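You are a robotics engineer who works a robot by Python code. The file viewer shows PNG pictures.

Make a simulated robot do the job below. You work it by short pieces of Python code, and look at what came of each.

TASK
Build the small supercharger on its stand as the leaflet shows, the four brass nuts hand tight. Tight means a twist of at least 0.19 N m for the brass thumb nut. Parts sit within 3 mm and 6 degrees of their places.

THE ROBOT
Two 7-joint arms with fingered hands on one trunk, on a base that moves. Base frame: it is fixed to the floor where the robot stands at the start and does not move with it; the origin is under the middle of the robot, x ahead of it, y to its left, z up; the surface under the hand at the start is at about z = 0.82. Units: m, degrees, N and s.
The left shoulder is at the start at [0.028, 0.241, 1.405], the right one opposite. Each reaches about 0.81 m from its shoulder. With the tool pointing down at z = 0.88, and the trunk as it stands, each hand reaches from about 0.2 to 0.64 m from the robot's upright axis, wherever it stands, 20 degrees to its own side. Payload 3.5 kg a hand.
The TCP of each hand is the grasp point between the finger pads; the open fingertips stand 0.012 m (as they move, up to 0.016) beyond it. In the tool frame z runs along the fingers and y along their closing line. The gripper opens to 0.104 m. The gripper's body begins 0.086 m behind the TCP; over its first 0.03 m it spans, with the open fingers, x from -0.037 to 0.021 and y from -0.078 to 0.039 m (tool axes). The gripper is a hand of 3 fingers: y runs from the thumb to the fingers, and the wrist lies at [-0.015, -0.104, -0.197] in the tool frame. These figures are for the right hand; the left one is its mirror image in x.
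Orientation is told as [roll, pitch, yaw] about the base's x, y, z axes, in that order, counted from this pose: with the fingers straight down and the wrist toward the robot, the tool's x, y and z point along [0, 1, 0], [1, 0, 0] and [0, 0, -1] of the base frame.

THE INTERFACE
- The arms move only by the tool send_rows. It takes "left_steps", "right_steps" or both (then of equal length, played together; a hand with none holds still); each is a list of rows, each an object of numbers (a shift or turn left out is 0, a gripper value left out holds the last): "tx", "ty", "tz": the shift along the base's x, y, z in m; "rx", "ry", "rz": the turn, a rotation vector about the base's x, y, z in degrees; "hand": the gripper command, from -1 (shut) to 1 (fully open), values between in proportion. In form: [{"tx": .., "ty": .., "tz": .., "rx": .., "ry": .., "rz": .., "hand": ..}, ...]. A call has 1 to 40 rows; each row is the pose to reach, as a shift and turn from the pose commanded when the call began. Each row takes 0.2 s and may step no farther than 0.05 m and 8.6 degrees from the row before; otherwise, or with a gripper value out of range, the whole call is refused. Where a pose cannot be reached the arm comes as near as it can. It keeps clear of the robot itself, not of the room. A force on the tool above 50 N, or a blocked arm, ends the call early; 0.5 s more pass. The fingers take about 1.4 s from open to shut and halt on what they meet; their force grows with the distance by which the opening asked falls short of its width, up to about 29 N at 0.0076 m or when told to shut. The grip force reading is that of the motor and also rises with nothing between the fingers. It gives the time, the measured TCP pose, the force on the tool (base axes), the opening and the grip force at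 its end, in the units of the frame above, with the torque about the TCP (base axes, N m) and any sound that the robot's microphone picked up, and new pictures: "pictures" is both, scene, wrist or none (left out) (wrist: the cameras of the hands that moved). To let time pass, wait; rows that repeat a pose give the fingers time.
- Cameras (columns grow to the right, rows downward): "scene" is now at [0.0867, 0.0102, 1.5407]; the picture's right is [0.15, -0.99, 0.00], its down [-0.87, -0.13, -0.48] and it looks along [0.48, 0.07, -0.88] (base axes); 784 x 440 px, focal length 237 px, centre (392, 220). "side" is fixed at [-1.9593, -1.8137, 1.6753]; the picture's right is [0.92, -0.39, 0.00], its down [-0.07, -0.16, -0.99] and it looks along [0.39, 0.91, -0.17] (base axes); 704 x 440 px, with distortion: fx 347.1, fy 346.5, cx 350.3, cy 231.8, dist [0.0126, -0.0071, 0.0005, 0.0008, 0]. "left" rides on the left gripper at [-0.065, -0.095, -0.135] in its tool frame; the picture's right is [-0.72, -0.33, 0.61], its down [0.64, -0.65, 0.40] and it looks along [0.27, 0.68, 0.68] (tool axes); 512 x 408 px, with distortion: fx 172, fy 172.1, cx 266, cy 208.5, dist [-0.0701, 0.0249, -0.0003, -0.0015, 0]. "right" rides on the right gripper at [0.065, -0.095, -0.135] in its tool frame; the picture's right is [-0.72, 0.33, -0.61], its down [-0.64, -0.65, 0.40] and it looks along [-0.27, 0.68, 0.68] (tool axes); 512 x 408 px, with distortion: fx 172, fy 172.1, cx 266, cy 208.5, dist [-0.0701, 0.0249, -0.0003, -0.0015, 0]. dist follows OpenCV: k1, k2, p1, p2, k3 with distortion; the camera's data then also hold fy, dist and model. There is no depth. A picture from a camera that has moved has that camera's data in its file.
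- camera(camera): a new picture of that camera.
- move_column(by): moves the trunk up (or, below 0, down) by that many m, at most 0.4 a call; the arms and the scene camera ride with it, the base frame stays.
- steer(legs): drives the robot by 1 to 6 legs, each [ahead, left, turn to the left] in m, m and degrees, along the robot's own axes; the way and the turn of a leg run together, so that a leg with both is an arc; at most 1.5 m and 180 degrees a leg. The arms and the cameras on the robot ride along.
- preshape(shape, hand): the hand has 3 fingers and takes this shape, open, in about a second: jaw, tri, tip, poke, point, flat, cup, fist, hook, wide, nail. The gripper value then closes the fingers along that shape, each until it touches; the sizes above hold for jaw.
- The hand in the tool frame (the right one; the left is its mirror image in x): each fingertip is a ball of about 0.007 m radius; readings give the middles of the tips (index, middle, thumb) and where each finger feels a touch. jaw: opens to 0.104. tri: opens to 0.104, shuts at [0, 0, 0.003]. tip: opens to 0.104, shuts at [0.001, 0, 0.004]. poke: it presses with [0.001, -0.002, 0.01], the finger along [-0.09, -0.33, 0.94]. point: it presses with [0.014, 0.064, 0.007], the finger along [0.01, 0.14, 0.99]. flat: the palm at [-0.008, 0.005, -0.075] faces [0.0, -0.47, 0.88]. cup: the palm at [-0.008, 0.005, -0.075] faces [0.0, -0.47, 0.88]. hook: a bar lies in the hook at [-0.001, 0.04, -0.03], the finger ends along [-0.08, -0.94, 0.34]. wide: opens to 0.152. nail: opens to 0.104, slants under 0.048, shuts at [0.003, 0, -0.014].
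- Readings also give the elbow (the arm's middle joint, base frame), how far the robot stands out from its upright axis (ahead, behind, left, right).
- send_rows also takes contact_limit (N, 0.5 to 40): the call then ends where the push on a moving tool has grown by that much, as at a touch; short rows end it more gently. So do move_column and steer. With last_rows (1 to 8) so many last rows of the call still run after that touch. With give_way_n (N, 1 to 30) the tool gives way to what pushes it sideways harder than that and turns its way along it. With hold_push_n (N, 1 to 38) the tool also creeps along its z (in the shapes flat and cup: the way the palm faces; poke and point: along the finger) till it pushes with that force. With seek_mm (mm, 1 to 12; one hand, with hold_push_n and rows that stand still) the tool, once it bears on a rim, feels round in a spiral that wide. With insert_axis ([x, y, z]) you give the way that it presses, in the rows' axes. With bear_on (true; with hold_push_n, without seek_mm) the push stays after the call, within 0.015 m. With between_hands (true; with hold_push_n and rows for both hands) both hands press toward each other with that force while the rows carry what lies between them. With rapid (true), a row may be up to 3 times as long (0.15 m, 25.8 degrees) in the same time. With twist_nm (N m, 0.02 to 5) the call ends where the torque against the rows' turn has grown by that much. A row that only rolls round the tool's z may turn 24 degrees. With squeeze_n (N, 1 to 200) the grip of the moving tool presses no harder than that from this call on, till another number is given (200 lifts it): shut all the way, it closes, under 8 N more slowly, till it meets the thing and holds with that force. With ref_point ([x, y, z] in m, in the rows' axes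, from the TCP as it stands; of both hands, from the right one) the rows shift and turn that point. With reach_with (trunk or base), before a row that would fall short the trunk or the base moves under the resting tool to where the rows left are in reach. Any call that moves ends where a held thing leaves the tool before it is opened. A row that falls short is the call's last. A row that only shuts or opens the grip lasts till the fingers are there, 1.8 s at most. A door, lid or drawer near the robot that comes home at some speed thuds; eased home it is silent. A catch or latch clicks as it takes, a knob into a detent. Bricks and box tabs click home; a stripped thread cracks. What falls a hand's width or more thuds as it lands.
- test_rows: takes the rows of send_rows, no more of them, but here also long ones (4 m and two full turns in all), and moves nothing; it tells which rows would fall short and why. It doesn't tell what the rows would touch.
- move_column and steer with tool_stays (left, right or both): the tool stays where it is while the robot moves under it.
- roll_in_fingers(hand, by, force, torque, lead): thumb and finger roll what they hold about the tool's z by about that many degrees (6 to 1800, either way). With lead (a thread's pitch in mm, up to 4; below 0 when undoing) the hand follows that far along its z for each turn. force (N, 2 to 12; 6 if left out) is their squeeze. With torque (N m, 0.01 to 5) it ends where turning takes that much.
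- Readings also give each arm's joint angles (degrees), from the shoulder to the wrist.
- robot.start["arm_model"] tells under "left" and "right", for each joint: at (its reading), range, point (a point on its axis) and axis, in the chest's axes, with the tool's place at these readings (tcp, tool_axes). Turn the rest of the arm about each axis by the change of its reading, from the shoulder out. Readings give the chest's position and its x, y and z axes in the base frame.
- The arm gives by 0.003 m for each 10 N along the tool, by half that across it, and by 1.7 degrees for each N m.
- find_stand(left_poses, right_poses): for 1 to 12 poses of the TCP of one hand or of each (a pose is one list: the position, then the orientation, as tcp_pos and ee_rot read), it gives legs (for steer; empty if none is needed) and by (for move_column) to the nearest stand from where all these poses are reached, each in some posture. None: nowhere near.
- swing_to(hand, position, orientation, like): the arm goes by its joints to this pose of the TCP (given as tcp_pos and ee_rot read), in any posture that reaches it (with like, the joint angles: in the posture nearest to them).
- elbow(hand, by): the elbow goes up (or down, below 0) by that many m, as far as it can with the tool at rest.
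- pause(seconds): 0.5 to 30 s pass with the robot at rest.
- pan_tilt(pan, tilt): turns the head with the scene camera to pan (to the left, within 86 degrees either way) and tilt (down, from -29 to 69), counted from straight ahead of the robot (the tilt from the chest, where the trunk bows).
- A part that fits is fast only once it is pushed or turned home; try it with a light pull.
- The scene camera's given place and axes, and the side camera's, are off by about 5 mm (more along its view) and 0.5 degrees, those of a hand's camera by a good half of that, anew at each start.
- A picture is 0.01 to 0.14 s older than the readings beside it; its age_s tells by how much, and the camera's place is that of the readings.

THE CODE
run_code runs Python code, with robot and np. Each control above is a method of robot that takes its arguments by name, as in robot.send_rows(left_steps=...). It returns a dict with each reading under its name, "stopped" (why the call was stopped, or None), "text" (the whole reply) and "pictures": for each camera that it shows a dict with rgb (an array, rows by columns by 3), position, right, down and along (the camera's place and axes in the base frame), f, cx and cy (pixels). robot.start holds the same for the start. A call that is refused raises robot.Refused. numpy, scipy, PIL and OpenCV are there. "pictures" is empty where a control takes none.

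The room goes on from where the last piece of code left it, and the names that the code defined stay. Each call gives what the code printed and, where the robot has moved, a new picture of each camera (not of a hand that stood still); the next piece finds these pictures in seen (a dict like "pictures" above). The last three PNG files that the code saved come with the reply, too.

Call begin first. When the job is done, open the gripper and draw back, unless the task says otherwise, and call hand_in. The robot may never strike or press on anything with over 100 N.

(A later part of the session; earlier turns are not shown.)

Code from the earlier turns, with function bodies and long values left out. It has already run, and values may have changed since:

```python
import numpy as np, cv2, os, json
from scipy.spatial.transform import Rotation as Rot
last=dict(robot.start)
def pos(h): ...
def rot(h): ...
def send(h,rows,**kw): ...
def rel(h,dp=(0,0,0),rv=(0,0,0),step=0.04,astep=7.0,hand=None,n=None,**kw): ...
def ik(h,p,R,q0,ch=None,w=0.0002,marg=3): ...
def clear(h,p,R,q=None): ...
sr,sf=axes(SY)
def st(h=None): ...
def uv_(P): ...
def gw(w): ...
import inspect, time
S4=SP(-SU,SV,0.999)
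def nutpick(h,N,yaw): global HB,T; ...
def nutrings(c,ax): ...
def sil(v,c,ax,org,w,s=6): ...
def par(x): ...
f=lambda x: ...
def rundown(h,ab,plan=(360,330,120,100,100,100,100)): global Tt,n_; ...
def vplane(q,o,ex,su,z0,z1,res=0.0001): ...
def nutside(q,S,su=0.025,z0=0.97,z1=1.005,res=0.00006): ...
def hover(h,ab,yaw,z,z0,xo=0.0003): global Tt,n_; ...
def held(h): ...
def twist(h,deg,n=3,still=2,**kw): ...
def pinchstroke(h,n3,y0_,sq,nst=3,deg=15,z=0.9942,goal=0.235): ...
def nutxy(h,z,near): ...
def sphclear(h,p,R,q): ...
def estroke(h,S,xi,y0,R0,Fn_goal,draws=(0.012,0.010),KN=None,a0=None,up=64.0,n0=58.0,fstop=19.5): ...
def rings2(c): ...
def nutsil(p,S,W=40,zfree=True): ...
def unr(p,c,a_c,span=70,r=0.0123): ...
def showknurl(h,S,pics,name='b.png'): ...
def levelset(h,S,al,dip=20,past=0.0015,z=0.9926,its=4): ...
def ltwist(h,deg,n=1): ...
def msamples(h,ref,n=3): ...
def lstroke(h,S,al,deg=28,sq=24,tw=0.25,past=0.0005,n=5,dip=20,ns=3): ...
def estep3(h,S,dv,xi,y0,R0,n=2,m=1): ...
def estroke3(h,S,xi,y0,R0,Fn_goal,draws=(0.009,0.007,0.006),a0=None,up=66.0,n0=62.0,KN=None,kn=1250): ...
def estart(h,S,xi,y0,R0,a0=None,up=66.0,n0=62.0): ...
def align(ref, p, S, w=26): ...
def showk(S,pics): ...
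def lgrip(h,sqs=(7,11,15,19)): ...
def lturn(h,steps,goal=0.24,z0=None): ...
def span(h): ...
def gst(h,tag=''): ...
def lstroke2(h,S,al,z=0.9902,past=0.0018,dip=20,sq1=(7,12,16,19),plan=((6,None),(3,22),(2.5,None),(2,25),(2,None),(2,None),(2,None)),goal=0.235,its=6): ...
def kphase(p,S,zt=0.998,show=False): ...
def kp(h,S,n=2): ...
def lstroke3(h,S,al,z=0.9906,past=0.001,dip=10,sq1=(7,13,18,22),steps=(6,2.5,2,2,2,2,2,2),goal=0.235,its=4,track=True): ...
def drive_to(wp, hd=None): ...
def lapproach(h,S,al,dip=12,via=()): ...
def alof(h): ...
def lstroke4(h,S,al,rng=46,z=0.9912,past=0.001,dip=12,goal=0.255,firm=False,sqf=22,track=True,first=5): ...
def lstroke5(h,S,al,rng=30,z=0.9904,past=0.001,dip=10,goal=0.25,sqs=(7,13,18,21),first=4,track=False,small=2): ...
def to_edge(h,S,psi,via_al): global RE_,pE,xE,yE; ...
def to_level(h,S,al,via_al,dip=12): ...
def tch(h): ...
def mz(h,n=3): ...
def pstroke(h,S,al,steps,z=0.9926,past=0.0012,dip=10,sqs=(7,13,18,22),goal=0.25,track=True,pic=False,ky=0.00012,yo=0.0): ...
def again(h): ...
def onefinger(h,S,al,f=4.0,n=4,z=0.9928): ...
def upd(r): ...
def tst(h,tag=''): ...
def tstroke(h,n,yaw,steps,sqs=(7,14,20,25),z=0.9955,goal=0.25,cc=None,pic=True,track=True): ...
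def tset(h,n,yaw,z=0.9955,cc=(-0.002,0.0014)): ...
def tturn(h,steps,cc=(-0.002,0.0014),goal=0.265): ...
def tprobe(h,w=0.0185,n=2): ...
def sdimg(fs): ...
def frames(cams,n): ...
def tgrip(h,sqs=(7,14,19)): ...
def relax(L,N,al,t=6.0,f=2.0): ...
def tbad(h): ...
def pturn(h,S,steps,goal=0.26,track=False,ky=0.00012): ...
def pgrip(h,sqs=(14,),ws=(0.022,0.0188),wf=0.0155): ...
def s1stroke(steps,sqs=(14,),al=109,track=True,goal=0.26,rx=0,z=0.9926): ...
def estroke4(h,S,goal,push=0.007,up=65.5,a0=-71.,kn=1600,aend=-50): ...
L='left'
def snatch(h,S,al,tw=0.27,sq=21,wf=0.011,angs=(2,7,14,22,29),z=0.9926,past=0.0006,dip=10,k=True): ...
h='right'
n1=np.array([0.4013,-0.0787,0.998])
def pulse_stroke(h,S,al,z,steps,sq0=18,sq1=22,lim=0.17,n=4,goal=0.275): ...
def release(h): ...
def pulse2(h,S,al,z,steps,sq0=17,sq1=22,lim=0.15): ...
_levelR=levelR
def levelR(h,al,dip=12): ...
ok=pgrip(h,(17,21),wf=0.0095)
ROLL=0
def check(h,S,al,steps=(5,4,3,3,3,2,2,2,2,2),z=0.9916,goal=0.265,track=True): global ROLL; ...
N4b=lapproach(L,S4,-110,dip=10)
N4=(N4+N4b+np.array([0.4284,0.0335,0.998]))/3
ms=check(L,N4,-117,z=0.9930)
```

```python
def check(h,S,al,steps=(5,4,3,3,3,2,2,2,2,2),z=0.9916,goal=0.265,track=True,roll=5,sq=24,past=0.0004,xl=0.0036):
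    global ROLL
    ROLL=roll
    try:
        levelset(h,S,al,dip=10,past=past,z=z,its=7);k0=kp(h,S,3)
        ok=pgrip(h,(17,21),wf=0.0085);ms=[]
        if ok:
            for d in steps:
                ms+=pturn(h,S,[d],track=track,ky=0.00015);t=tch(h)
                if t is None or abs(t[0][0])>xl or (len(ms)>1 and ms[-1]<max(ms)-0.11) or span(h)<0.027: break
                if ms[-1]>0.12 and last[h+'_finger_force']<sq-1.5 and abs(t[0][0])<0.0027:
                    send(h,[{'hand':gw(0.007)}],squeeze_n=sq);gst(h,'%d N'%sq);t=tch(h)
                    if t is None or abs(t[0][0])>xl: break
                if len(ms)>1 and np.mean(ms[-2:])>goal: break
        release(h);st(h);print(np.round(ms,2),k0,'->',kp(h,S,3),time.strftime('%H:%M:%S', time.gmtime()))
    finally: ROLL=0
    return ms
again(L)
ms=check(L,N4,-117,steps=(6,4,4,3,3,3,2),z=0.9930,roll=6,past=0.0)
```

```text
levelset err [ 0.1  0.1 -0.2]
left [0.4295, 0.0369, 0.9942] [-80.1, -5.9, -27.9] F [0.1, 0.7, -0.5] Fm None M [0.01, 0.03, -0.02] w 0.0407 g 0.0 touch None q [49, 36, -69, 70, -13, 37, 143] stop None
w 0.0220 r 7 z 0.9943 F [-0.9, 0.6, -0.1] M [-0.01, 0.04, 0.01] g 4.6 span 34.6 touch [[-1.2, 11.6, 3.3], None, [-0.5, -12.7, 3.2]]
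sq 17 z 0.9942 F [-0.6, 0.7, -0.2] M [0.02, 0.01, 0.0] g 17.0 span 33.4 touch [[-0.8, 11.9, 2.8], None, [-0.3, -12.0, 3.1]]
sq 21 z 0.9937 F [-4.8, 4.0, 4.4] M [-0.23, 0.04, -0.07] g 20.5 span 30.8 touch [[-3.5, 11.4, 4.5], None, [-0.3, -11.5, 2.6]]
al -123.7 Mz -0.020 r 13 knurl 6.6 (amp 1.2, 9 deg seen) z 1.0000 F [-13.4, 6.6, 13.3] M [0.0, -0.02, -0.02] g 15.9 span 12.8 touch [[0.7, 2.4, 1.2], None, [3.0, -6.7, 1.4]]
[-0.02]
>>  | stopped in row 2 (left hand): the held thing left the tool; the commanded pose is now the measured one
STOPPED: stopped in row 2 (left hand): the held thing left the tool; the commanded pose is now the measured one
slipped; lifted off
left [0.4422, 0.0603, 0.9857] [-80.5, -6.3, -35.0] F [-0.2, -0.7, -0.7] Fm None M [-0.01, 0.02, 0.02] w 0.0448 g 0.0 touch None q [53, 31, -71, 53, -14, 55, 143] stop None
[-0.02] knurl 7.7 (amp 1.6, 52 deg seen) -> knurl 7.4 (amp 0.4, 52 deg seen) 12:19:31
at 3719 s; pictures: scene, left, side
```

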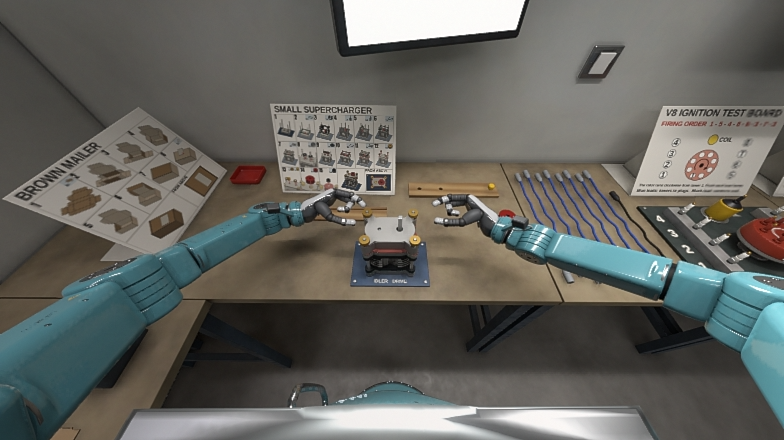

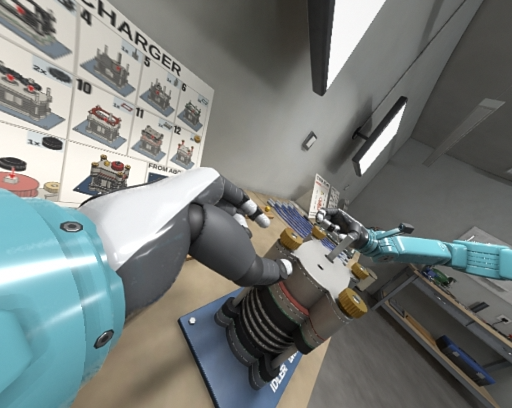

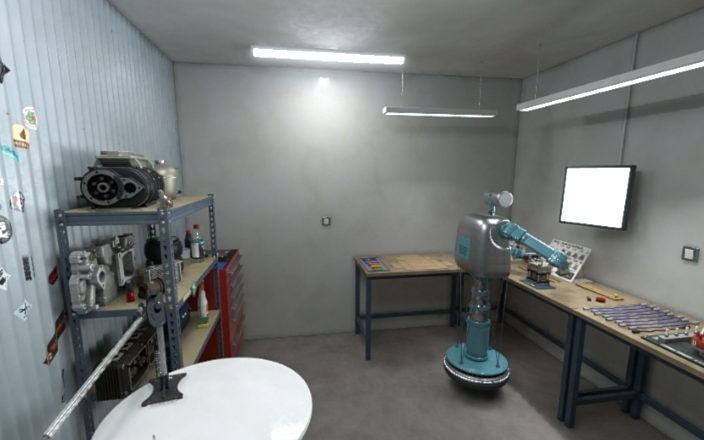

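```python
rel(L,-rot(L)[:,2]*0.03+[0,0,0.012]);st(L)
x,y,a=last['robot x, y, heading']
drive_to([np.array([x,y])+sf[:2]*0.06])
for al in (-120,-140,-155):
    R=levelR(L,al,10);p=np.r_[S4[:2],0.992]-R[:,2]*0.002
    q,e=ik(L,p,R,last['left_joint angles']);print(al,q.round(0),round(e,4),clear(L,p,R,q)['leaf'])
N4b=lapproach(L,S4,-120,dip=10);print(N4b,N4)
```

```text
left [0.4599, 0.0864, 1.0023] [-80.2, -6.4, -35.0] F [0.1, 0.3, 0.6] Fm None M [0.0, 0.0, 0.02] w 0.0448 g 0.0 touch None q [56, 33, -71, 50, -14, 60, 145] stop None
[-0.0273, 0.076, -12.4] [ 0.0066 -0.4106  0.    ] None
-120 [ 47.  45. -73.  87. -13.  29. 148.] 0.0 (0.228, 2)
-140 [ 57.  34. -79.  62. -19.  59. 152.] 0.0 (0.207, 4)
-155 [ 64.  17. -81.  31. -22.  86. 149.] 0.0 (0.163, 8)
worst (0.04, 'nuts', 0, array([0.451, 0.073, 1.001]))
left [0.4498, 0.073, 1.0003] [-80.0, -0.3, -30.0] F [-0.9, 0.2, -0.6] Fm None M [-0.01, 0.02, 0.02] w 0.0448 g 0.1 touch None q [48, 48, -72, 84, -12, 36, 149] stop None
pos [0.4281 0.0335 0.998 ] yaw 90.00 tilt(x,y) 0.00 0.00 uv [-57.2  42.4] n [50] mad 0.34 sd [0.24 0.26]
nominal [0.4284 0.0343 0.999 ]
[0.4281 0.0335 0.998 ] [0.428  0.0336 0.998 ]
at 3723 s; pictures: scene, right, left, side, a.png
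```

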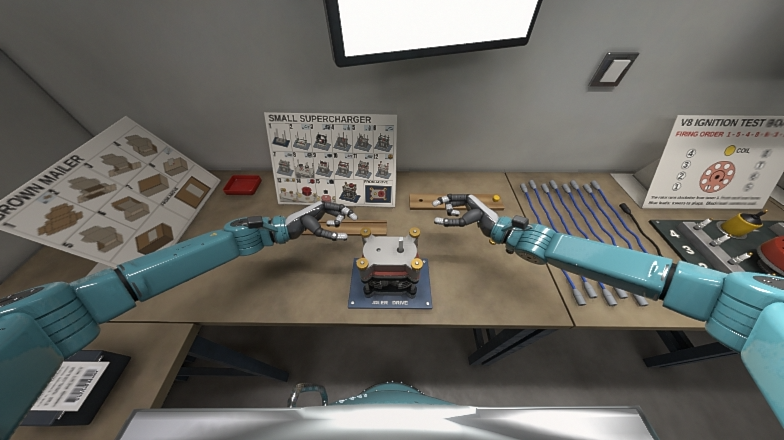

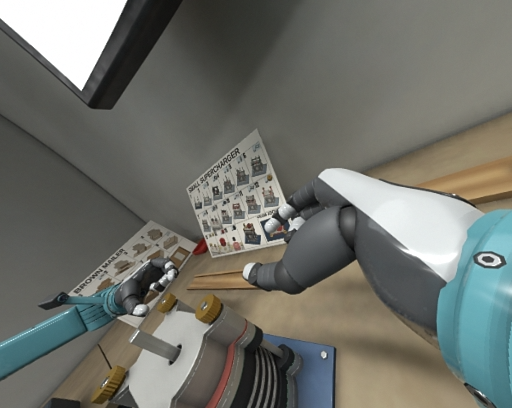

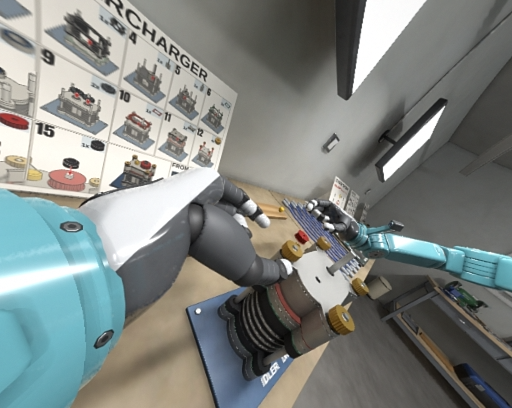

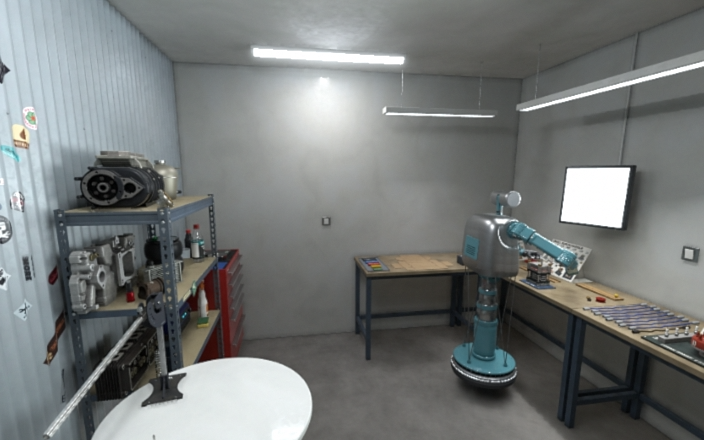

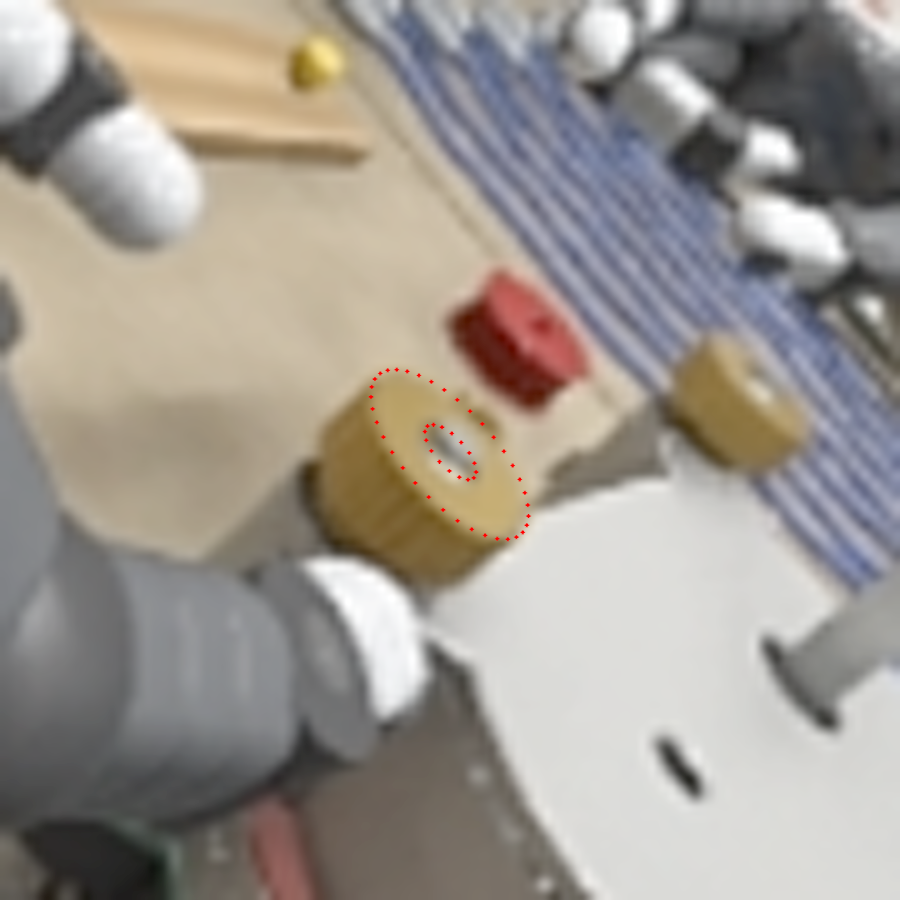

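```python
def release(h):
    if span(h)<0.024:
        z0=0.994;send(h,[{'tz':0.010},{'tz':0.02}]);send(h,[{'hand':gw(0.042)}]*2);rel(h,-rot(h)[:,2]*0.03);print('slipped; lifted off')
    else: send(h,[{'hand':gw(0.039)}]*2)
send(L,[{'hand':gw(0.039)}]*2)
ms=check(L,N4,-122,steps=(5,4,3,3,3,3,3,3,2),z=0.9910,roll=4,past=0.0003)
```

```text
levelset err [-0.1 -0.1 -0.1]
left [0.4297, 0.0369, 0.9907] [-79.8, -4.0, -32.7] F [0.0, -1.0, -0.4] Fm None M [0.01, -0.02, 0.01] w 0.0382 g 0.1 touch None q [46, 43, -71, 82, -13, 35, 144] stop None
w 0.0220 r 8 z 0.9905 F [-0.1, -0.8, 0.2] M [-0.03, 0.0, 0.0] g 0.0 span 39.0 touch []
w 0.0188 r 12 z 0.9912 F [0.0, -0.3, 0.0] M [0.0, 0.03, 0.01] g 4.6 span 37.2 touch [[-0.8, 10.9, 5.3], None, [1.0, -13.5, 2.3]]
sq 17 z 0.9909 F [0.0, -1.0, 0.3] M [0.02, 0.01, 0.07] g 17.1 span 31.8 touch [[-0.8, 10.4, 4.3], None, [-0.4, -12.4, 1.6]]
sq 21 z 0.9908 F [-0.5, -0.5, -0.4] M [0.01, 0.03, 0.08] g 20.7 span 31.8 touch [[-1.4, 11.2, 4.5], None, [-0.1, -12.4, 1.7]]
al -126.8 Mz 0.160 r 9 knurl 9.7 (amp 1.2, 29 deg seen) z 0.9907 F [-0.4, -2.6, 0.2] M [-0.02, 0.02, 0.16] g 21.1 span 32.0 touch [[-1.0, 10.6, 3.8], None, [-0.7, -13.1, 1.6]]
[0.16]
24 N z 0.9907 F [-0.1, -2.5, 0.8] M [0.01, 0.03, 0.19] g 24.0 span 32.0 touch [[-1.1, 11.5, 3.8], None, [0.1, -13.3, 2.4]]
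al -130.5 Mz 0.230 r 10 knurl 11.7 (amp 1.2, 28 deg seen) z 0.9903 F [0.6, -2.9, 1.1] M [0.01, 0.05, 0.23] g 24.0 span 32.0 touch [[-1.0, 11.3, 4.0], None, [-0.2, -13.4, 1.6]]
[0.23]
al -133.7 Mz 0.230 r 12 knurl 2.0 (amp 1.5, 28 deg seen) z 0.9903 F [0.1, -2.8, -0.3] M [0.03, 0.02, 0.23] g 24.4 span 32.0 touch [[-1.1, 11.1, 4.2], None, [-0.9, -13.5, 2.3]]
[0.23]
al -136.5 Mz 0.240 r 13 knurl 4.9 (amp 1.5, 28 deg seen) z 0.9903 F [0.1, -2.8, 0.5] M [0.02, -0.01, 0.24] g 24.0 span 32.0 touch [[-0.7, 10.7, 4.2], None, [0.2, -13.2, 2.6]]
[0.24]
al -139.7 Mz 0.230 r 11 knurl 7.1 (amp 1.1, 25 deg seen) z 0.9913 F [-0.4, -0.9, 0.3] M [0.01, -0.02, 0.23] g 24.2 span 32.0 touch [[-0.7, 11.6, 4.2], None, [0.4, -12.9, 2.2]]
[0.23]
al -142.8 Mz 0.200 r 8 knurl 7.4 (amp 1.0, 28 deg seen) z 0.9927 F [1.0, 2.3, -0.1] M [0.02, 0.04, 0.2] g 24.0 span 32.3 touch [[-0.7, 11.2, 3.5], None, [-0.4, -12.6, 4.5]]
[0.2]
al -146.0 Mz 0.040 r 9 knurl 5.3 (amp 1.0, 22 deg seen) z 0.9921 F [4.9, 2.3, -0.6] M [0.06, 0.05, 0.04] g 24.0 span 29.7 touch [[-1.0, 11.5, 4.4], None, [-0.1, -10.7, 4.0]]
[0.04]
left [0.4328, 0.0382, 0.9915] [-80.2, -3.7, -56.5] F [0.5, 0.3, -0.5] Fm [1.35, 0.8, -0.22] M [0.01, 0.05, 0.01] w 0.0421 g 0.0 touch None q [59, 26, -79, 48, -19, 73, 147] stop None
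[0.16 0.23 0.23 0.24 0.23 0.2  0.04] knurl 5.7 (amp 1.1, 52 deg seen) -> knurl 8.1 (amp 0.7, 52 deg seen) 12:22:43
at 3738 s; pictures: scene, left, side
```

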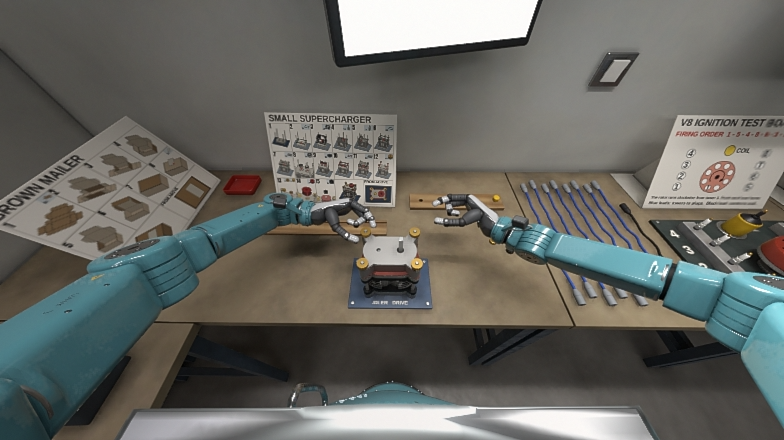

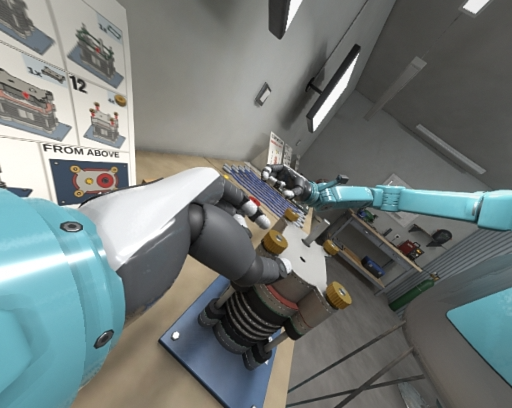

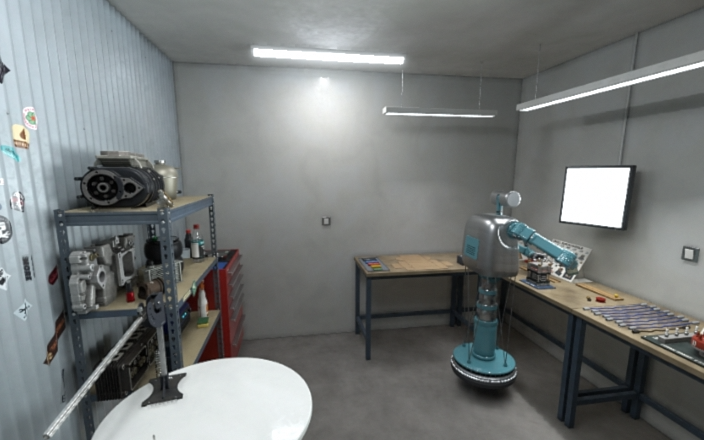

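```python
import inspect
rel(L,-rot(L)[:,2]*0.03+np.array([0,0,0.003]));rel(L,-rot(L)[:,2]*0.03+np.array([0,0,0.01]));st(L);st(h)
print(uv_(pos(L)), uv_(pos(h)))
```

```text
left [0.4807, 0.0721, 1.0161] [-80.1, -3.8, -56.4] F [-0.3, 0.1, 0.3] Fm None M [0.03, 0.0, -0.02] w 0.042 g 0.1 touch None q [66, 19, -79, 23, -18, 90, 147] stop None
right [0.445, -0.1501, 1.0018] [80.2, -0.1, -14.1] F [0.3, -1.2, 0.1] Fm None M [0.01, 0.0, 0.01] w 0.0409 g 0.1 touch None q [54, 52, -84, 90, 39, 19, 106] stop None
[-0.1069  0.0846  1.0161] [0.1176 0.1012 1.0018]
at 3739 s; pictures: scene, left, side
```

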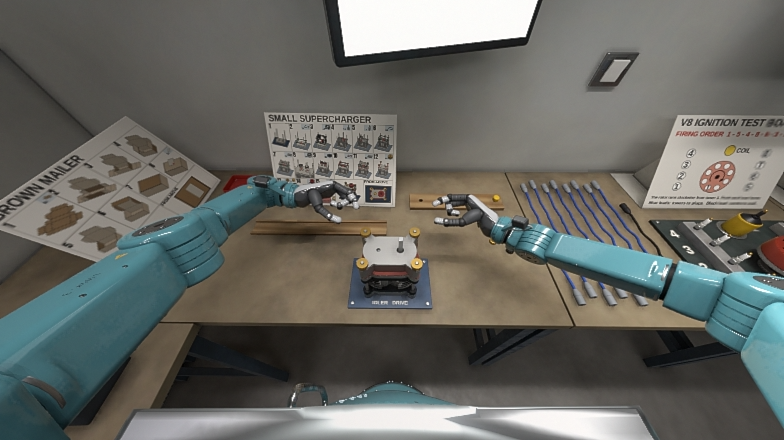

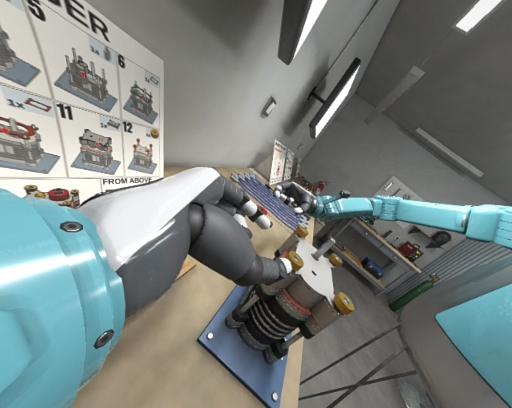

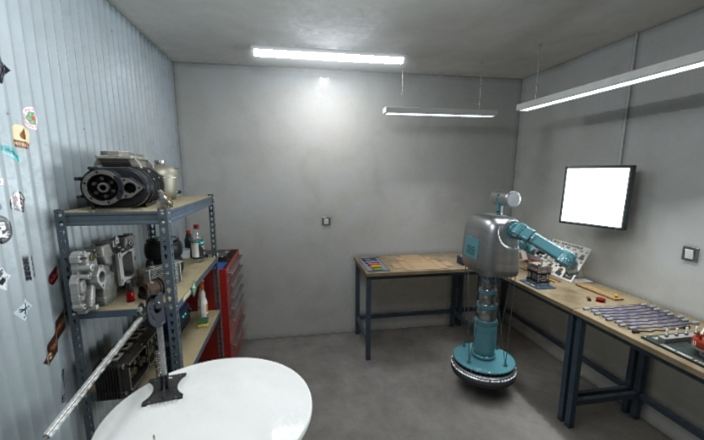

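```python
print(N4)
Nn=lapproach(L,N4,-128,dip=10);print(Nn)
```

```text
[0.428  0.0336 0.998 ]
worst (0.039, 'nuts', 0, array([0.455, 0.068, 1.001]))
left [0.4556, 0.0663, 0.9994] [-79.8, 0.1, -38.2] F [-0.7, 0.0, 0.6] Fm None M [0.0, 0.01, 0.01] w 0.042 g 0.0 touch None q [54, 42, -76, 72, -15, 48, 152] stop None
pos [0.4275 0.0342 0.998 ] yaw 90.00 tilt(x,y) 0.00 0.00 uv [-57.7  41.6] n [44] mad 0.37 sd [0.24 0.32]
nominal [0.428  0.0336 0.998 ]
[0.4275 0.0342 0.998 ]
at 3740 s; pictures: scene, left, side, a.png
```

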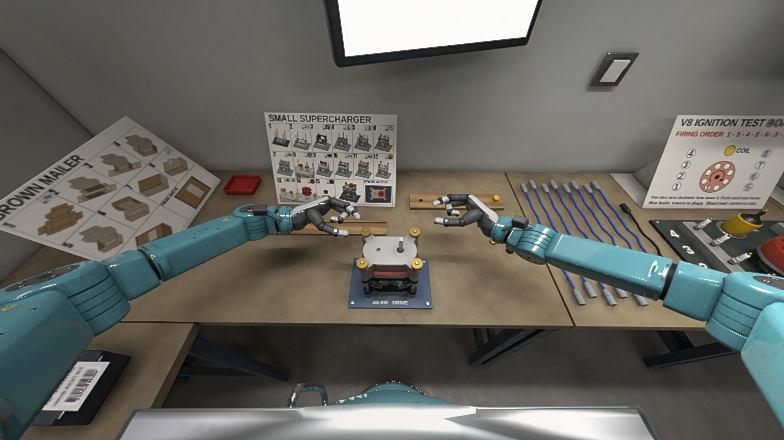

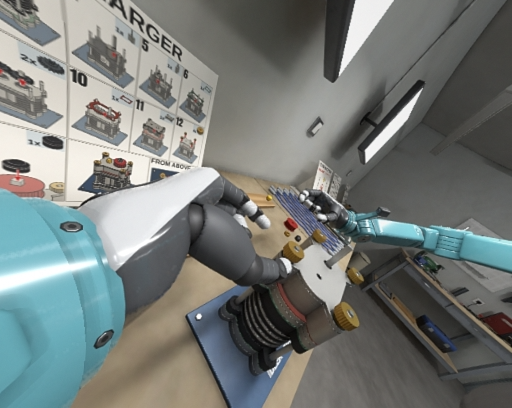

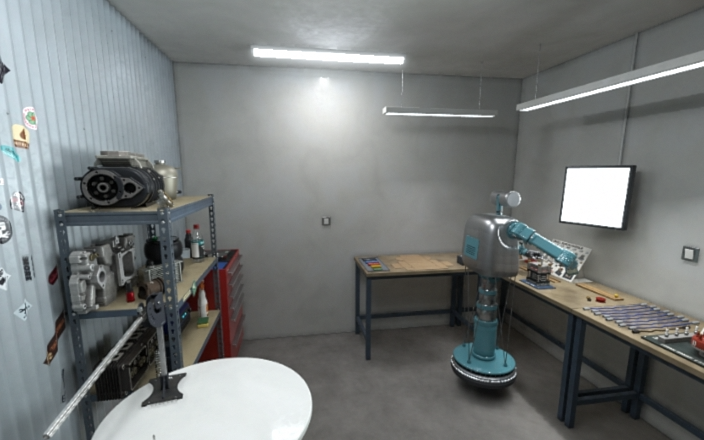

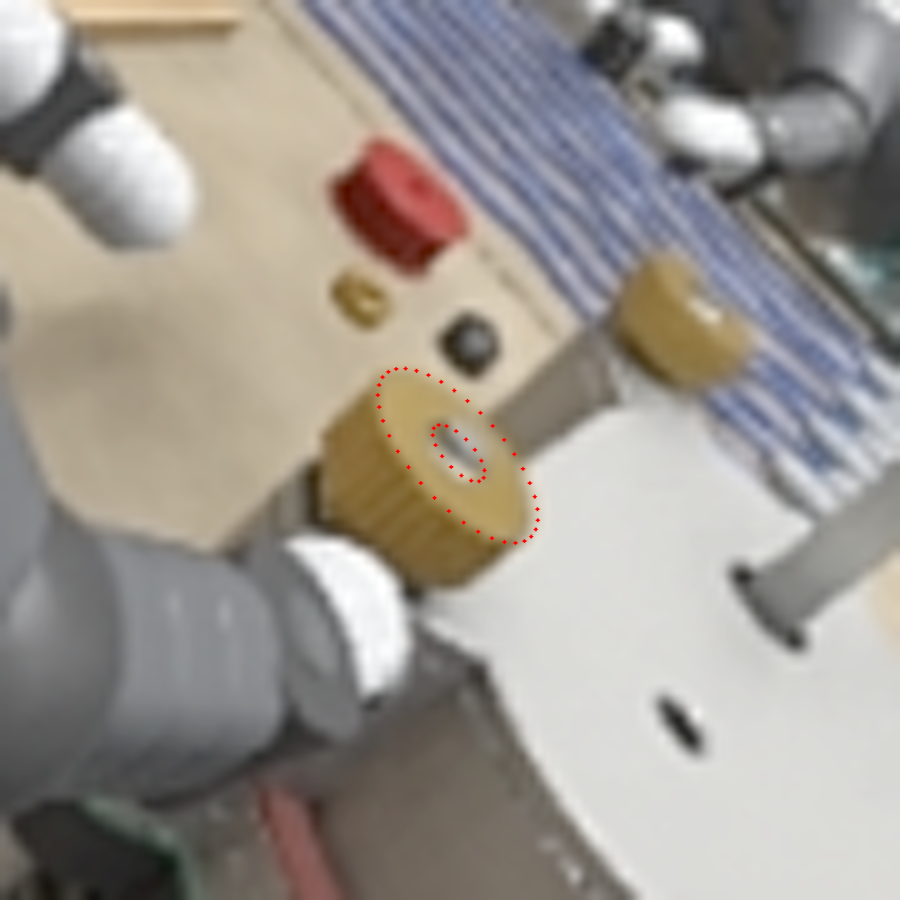

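```python
N4=(N4+Nn)/2
ms=check(L,N4,-129,steps=(4,4,3,3,3,3,2,2,2,2),z=0.9912,roll=4,past=0.0003,goal=0.27)
```

```text
levelset err [-0.4 -0.1  0.1]
left [0.4303, 0.0375, 0.991] [-80.1, -4.2, -40.1] F [0.0, 0.6, -0.1] Fm None M [-0.01, -0.01, 0.0] w 0.042 g 0.0 touch None q [50, 39, -74, 74, -15, 46, 146] stop None
w 0.0220 r 7 z 0.9911 F [0.0, 0.5, 0.6] M [-0.02, 0.0, 0.02] g 2.7 span 34.3 touch [[-0.8, 12.0, 3.0], None, [0.3, -11.2, 2.0]]
sq 17 z 0.9911 F [0.2, 0.3, -0.8] M [-0.01, -0.02, 0.04] g 17.2 span 31.7 touch [[-0.4, 12.6, 2.5], None, [-0.2, -10.9, 1.6]]
sq 21 z 0.9912 F [-0.4, 0.9, 0.0] M [-0.02, 0.0, 0.09] g 20.5 span 31.7 touch [[0.0, 11.5, 4.0], None, [-0.2, -11.1, 2.6]]
al -132.8 Mz 0.130 r 10 knurl 5.0 (amp 0.3, 31 deg seen) z 0.9911 F [0.6, 1.2, -0.6] M [0.01, 0.0, 0.13] g 20.9 span 31.5 touch [[-0.4, 11.5, 3.8], None, [-0.3, -11.3, 2.1]]
[0.13]
24 N z 0.9911 F [0.6, 1.1, 1.2] M [0.0, 0.08, 0.14] g 24.6 span 31.5 touch [[-0.7, 12.6, 3.7], None, [-0.1, -12.0, 1.1]]
al -136.8 Mz 0.200 r 9 knurl 8.0 (amp 1.5, 28 deg seen) z 0.9899 F [2.1, -1.7, -0.6] M [0.04, 0.07, 0.2] g 24.3 span 30.7 touch [[-1.1, 11.8, 4.1], None, [-0.7, -12.1, 2.7]]
[0.2]
al -139.9 Mz 0.180 r 9 knurl 10.9 (amp 2.0, 27 deg seen) z 0.9901 F [1.8, -0.9, 0.7] M [0.05, 0.0, 0.18] g 24.5 span 32.1 touch [[-1.7, 11.5, 3.9], None, [-1.6, -12.5, 1.7]]
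[0.18]
al -142.6 Mz 0.220 r 14 knurl 0.7 (amp 1.6, 27 deg seen) z 0.9900 F [0.1, 1.6, 0.6] M [0.05, 0.02, 0.22] g 24.0 span 32.1 touch [[-2.0, 10.6, 3.9], None, [-0.4, -13.3, 2.3]]
[0.22]
al -145.8 Mz 0.230 r 11 knurl 2.0 (amp 1.6, 27 deg seen) z 0.9904 F [-2.5, 1.4, -0.6] M [0.03, 0.02, 0.23] g 24.0 span 32.1 touch [[-1.4, 10.3, 3.4], None, [-0.8, -13.1, 1.9]]
[0.23]
al -148.8 Mz 0.220 r 11 knurl 3.3 (amp 1.6, 29 deg seen) z 0.9916 F [0.5, 0.3, 0.0] M [0.0, 0.03, 0.22] g 24.8 span 31.9 touch [[-0.7, 11.0, 4.2], None, [0.0, -12.6, 2.0]]
[0.22]
al -150.8 Mz 0.260 r 12 knurl 6.4 (amp 1.4, 26 deg seen) z 0.9921 F [2.2, -1.3, -1.5] M [0.05, 0.06, 0.26] g 24.6 span 32.3 touch [[-1.2, 12.0, 4.5], None, [-0.6, -11.4, 1.3]]
[0.26]
al -152.8 Mz 0.270 r 12 knurl 8.1 (amp 1.4, 28 deg seen) z 0.9918 F [-0.6, 1.6, 0.2] M [0.02, 0.02, 0.27] g 24.1 span 32.3 touch [[-1.2, 12.8, 4.5], None, [0.3, -13.2, 2.1]]
[0.27]
al -154.7 Mz 0.230 r 10 knurl 7.8 (amp 0.8, 27 deg seen) z 0.9921 F [0.0, -0.8, -2.3] M [0.06, -0.01, 0.23] g 24.1 span 32.3 touch [[-0.4, 12.5, 4.6], None, [0.0, -11.9, 3.0]]
[0.23]
al -155.8 Mz 0.180 r 11 knurl 8.9 (amp 0.7, 25 deg seen) z 0.9919 F [2.5, 0.0, 0.1] M [0.05, 0.01, 0.18] g 24.5 span 32.3 touch [[-1.3, 12.0, 3.3], None, [0.0, -12.1, 3.3]]
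[0.18]
left [0.4301, 0.0358, 0.9919] [-79.7, -4.3, -67.1] F [-1.1, 0.2, 1.0] Fm [0.77, 0.11, -0.65] M [-0.03, 0.02, 0.03] w 0.0409 g 0.0 touch None q [65, 7, -83, 10, -20, 99, 141] stop None
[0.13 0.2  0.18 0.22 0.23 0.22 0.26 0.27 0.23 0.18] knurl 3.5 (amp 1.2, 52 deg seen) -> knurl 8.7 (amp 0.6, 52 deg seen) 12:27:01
at 3757 s; pictures: scene, left, side
```

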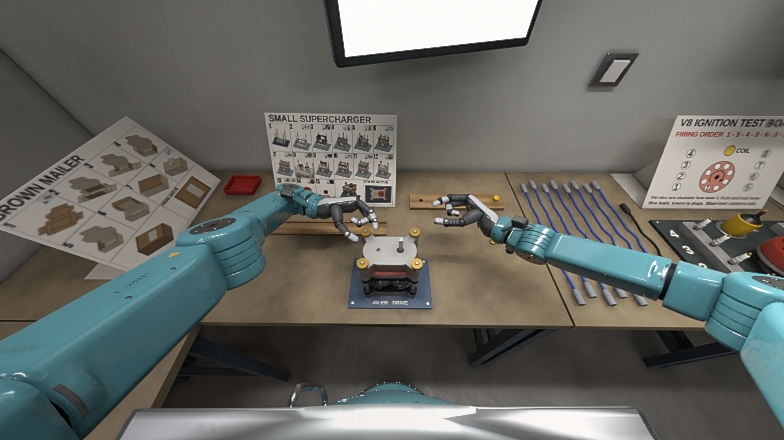

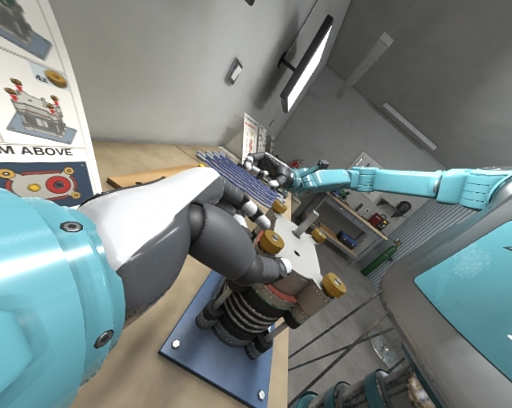

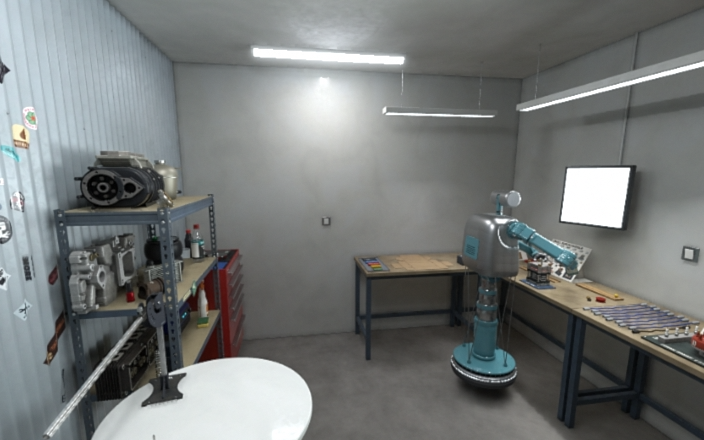

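```python
again(L)
ms=check(L,N4,-127,steps=(4,4,3,3,3,3,2,2,2,2),z=0.9912,roll=4,past=0.0003,goal=0.28)
```

```text
>> left hand out of reach, approached as far as the arm can: row 1 (row 1: the arm is stretched; short by 0.004 m and 0.0 degrees) |
levelset err [ 0.7 -0.2  0.1]
left [0.4291, 0.0366, 0.9909] [-80.1, -4.0, -37.8] F [-0.2, -0.1, 0.7] Fm None M [-0.01, 0.01, -0.02] w 0.0412 g 0.0 touch None q [49, 40, -73, 77, -15, 43, 146] stop None
w 0.0220 r 6 z 0.9907 F [-0.1, -0.6, -0.3] M [-0.01, 0.0, -0.02] g 4.7 span 33.7 touch [[-0.4, 11.9, 3.3], None, [0.0, -11.7, 3.2]]
sq 17 z 0.9905 F [0.0, -0.2, 0.3] M [0.07, 0.03, -0.02] g 17.3 span 32.0 touch [[-1.1, 12.0, 2.7], None, [0.7, -11.9, 2.9]]
sq 21 z 0.9986 F [-11.5, 6.0, 14.8] M [0.05, -0.02, -0.07] g 20.9 span 14.2 touch [[-2.7, 2.5, 2.6], None, [2.8, -7.3, 2.2]]
>>  | stopped in row 2 (left hand): the held thing left the tool; the commanded pose is now the measured one
STOPPED: stopped in row 2 (left hand): the held thing left the tool; the commanded pose is now the measured one
slipped; lifted off
left [0.4471, 0.0607, 1.0167] [-80.0, -3.9, -37.8] F [0.8, 0.0, -0.5] Fm None M [0.04, -0.03, -0.01] w 0.0427 g 0.0 touch None q [52, 44, -73, 77, -15, 45, 149] stop None
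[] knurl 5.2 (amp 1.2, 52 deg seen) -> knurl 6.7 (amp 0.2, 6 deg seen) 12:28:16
at 3769 s; pictures: scene, left, side
```

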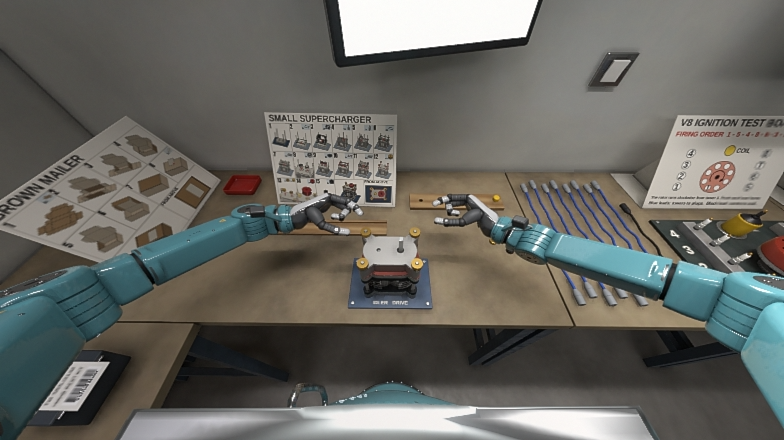

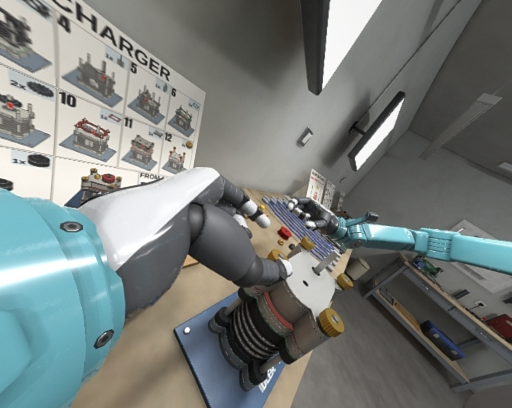

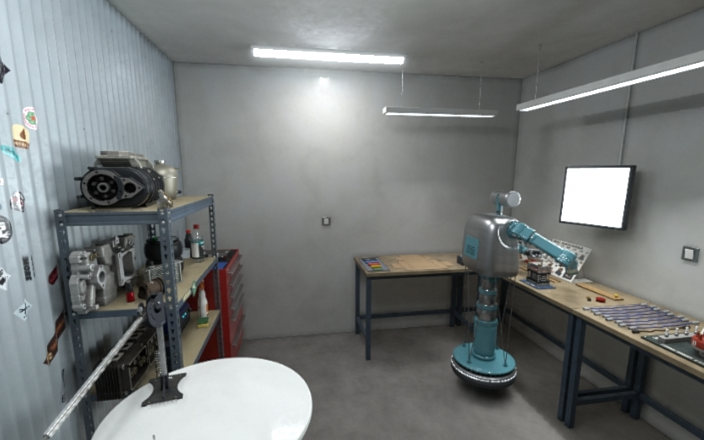

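```python
Nn=lapproach(L,N4,-131,dip=10);print(Nn)
ms=check(L,N4,-131,steps=(4,4,3,3,3,3,2,2,2,2),z=0.9912,roll=3,past=0.0003,goal=0.28)
```

```text
worst (0.036, 'nuts', 0, array([0.452, 0.064, 1.009]))
left [0.4586, 0.0668, 1.0018] [-80.1, -0.1, -41.2] F [-0.3, -0.2, 0.5] Fm None M [0.0, -0.02, -0.02] w 0.0428 g 0.0 touch None q [55, 40, -76, 67, -16, 53, 152] stop None
pos [0.4271 0.033  0.998 ] yaw 90.00 tilt(x,y) 0.00 0.00 uv [-56.5  41.5] n [49] mad 0.37 sd [0.29 0.28]
nominal [0.4278 0.0339 0.998 ]
[0.4271 0.033  0.998 ]
levelset err [-0.4  0.5  0.3]
left [0.4302, 0.036, 0.9912] [-79.8, -3.0, -41.4] F [-0.2, -0.6, -0.1] Fm None M [-0.02, 0.02, 0.02] w 0.0428 g 0.1 touch None q [52, 39, -75, 72, -16, 47, 148] stop None
w 0.0220 r 8 z 0.9913 F [-0.1, 0.6, -0.8] M [-0.01, 0.01, 0.01] g 0.0 span 38.7 touch []
w 0.0188 r 11 z 0.9913 F [-0.8, -0.3, -0.3] M [0.0, 0.0, 0.02] g 0.0 span 36.3 touch [None, None, [-0.1, -12.2, 4.1]]
left [0.4302, 0.036, 0.9913] [-79.8, -3.1, -41.4] F [-0.7, 0.2, -0.1] Fm [-0.32, 0.1, 0.16] M [0.02, 0.03, 0.03] w 0.0393 g 0.1 touch None q [52, 39, -75, 72, -16, 47, 148] stop None
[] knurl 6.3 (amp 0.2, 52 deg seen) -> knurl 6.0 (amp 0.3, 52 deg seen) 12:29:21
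at 3779 s; pictures: scene, left, side, a.png
```

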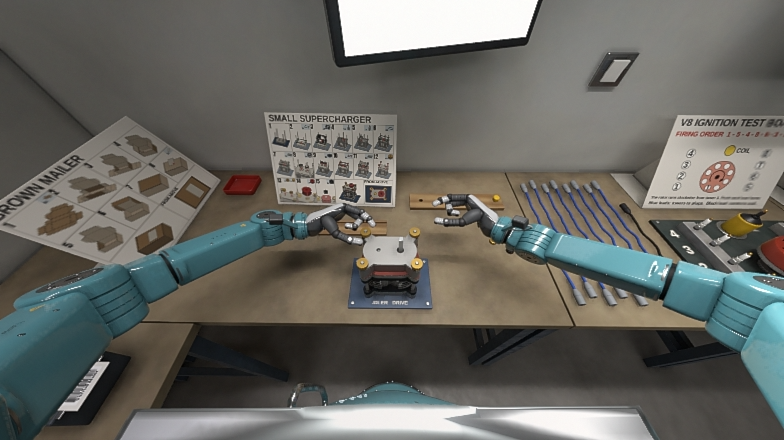

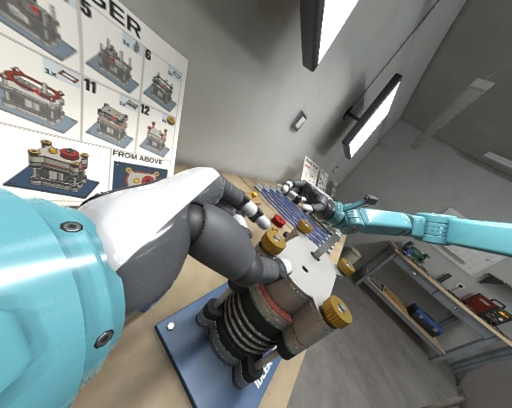

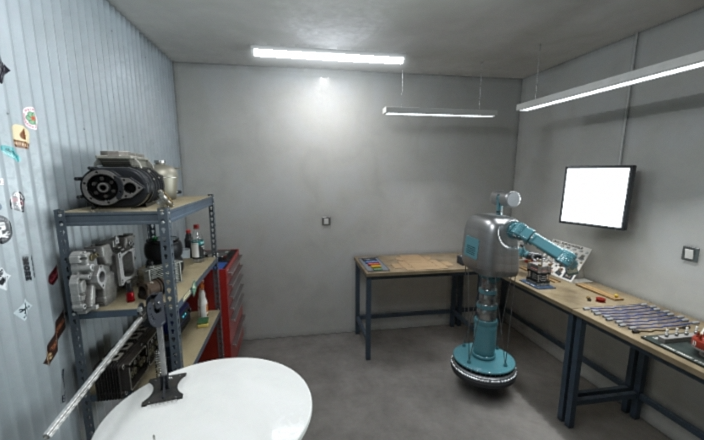

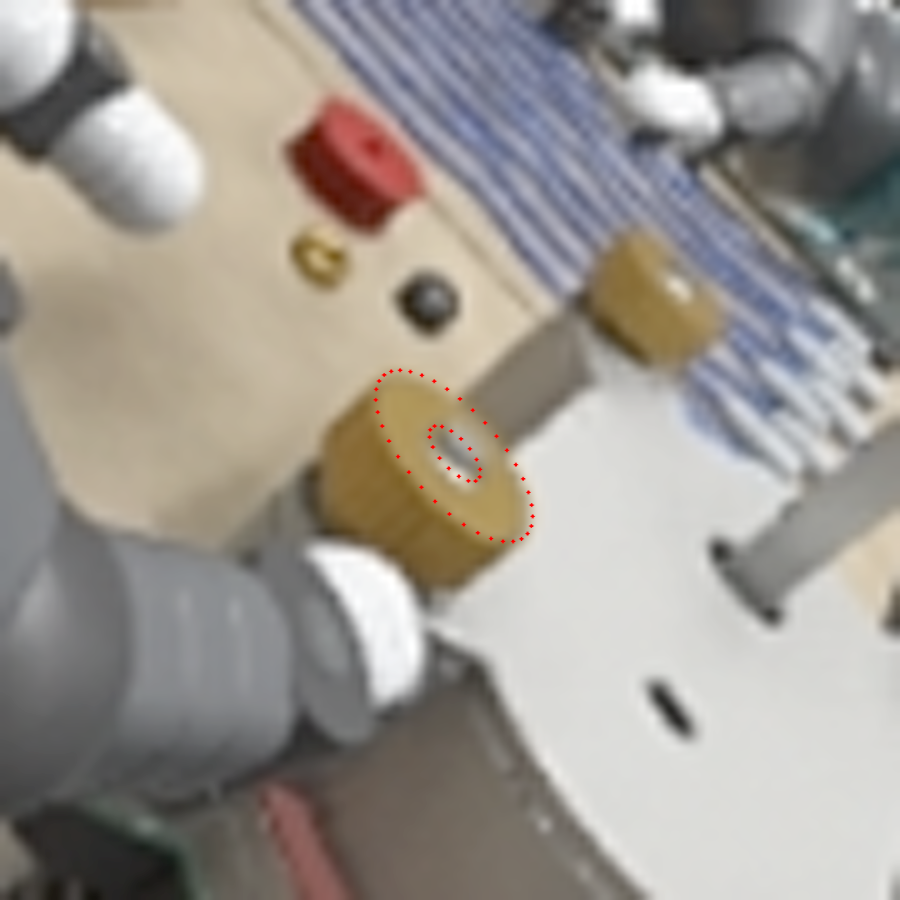

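```python
again(L);gst(L,'open')
ms=check(L,N4,-131,steps=(4,4,3,3,3,3,2,2,2,2),z=0.9912,roll=4,past=0.0003,goal=0.28)
```

```text
open z 0.9920 F [0.6, 0.7, 0.0] M [0.03, 0.01, -0.01] g 0.1 span 54.7 touch []
levelset err [-0.1  0.6 -0.5]
left [0.4298, 0.0361, 0.9914] [-80.0, -3.9, -41.9] F [0.1, -0.2, 0.4] Fm None M [0.02, 0.01, 0.02] w 0.0389 g 0.0 touch None q [52, 38, -75, 72, -16, 48, 147] stop None
w 0.0220 r 6 z 0.9915 F [0.4, -0.3, 0.2] M [0.03, 0.0, -0.03] g 0.0 span 36.2 touch [[-0.9, 10.6, 2.4], None, [0.3, -11.9, 2.4]]
sq 17 z 0.9914 F [-0.7, 0.9, 1.3] M [0.0, 0.02, -0.03] g 17.0 span 32.1 touch [[-1.1, 11.0, 3.2], None, [0.4, -12.0, 3.1]]
sq 21 z 0.9905 F [-2.0, 2.0, -0.4] M [0.1, 0.09, -0.03] g 20.9 span 31.0 touch [[-3.6, 12.0, 2.5], None, [-0.9, -12.4, 2.5]]
al -135.1 Mz 0.060 r 11 knurl 4.9 (amp 1.1, 32 deg seen) z 0.9907 F [-0.6, 0.4, 0.7] M [0.08, 0.08, 0.06] g 21.2 span 31.7 touch [[-3.4, 10.5, 3.5], None, [-1.0, -11.7, 3.5]]
[0.06]
al -138.8 Mz 0.140 r 11 knurl 8.5 (amp 1.5, 26 deg seen) z 0.9906 F [2.2, -1.7, -0.3] M [0.04, 0.04, 0.14] g 20.9 span 31.5 touch [[-4.3, 10.7, 4.1], None, [-1.2, -11.7, 2.9]]
[0.14]
left [0.4304, 0.0385, 0.9915] [-79.9, -3.5, -49.8] F [0.1, 0.1, 0.1] Fm [0.4, -0.44, -1.19] M [-0.01, 0.0, 0.03] w 0.041 g 0.0 touch None q [56, 33, -77, 61, -18, 60, 148] stop None
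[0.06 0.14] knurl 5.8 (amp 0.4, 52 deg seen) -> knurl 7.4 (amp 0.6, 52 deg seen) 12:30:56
at 3790 s; pictures: scene, left, side
```

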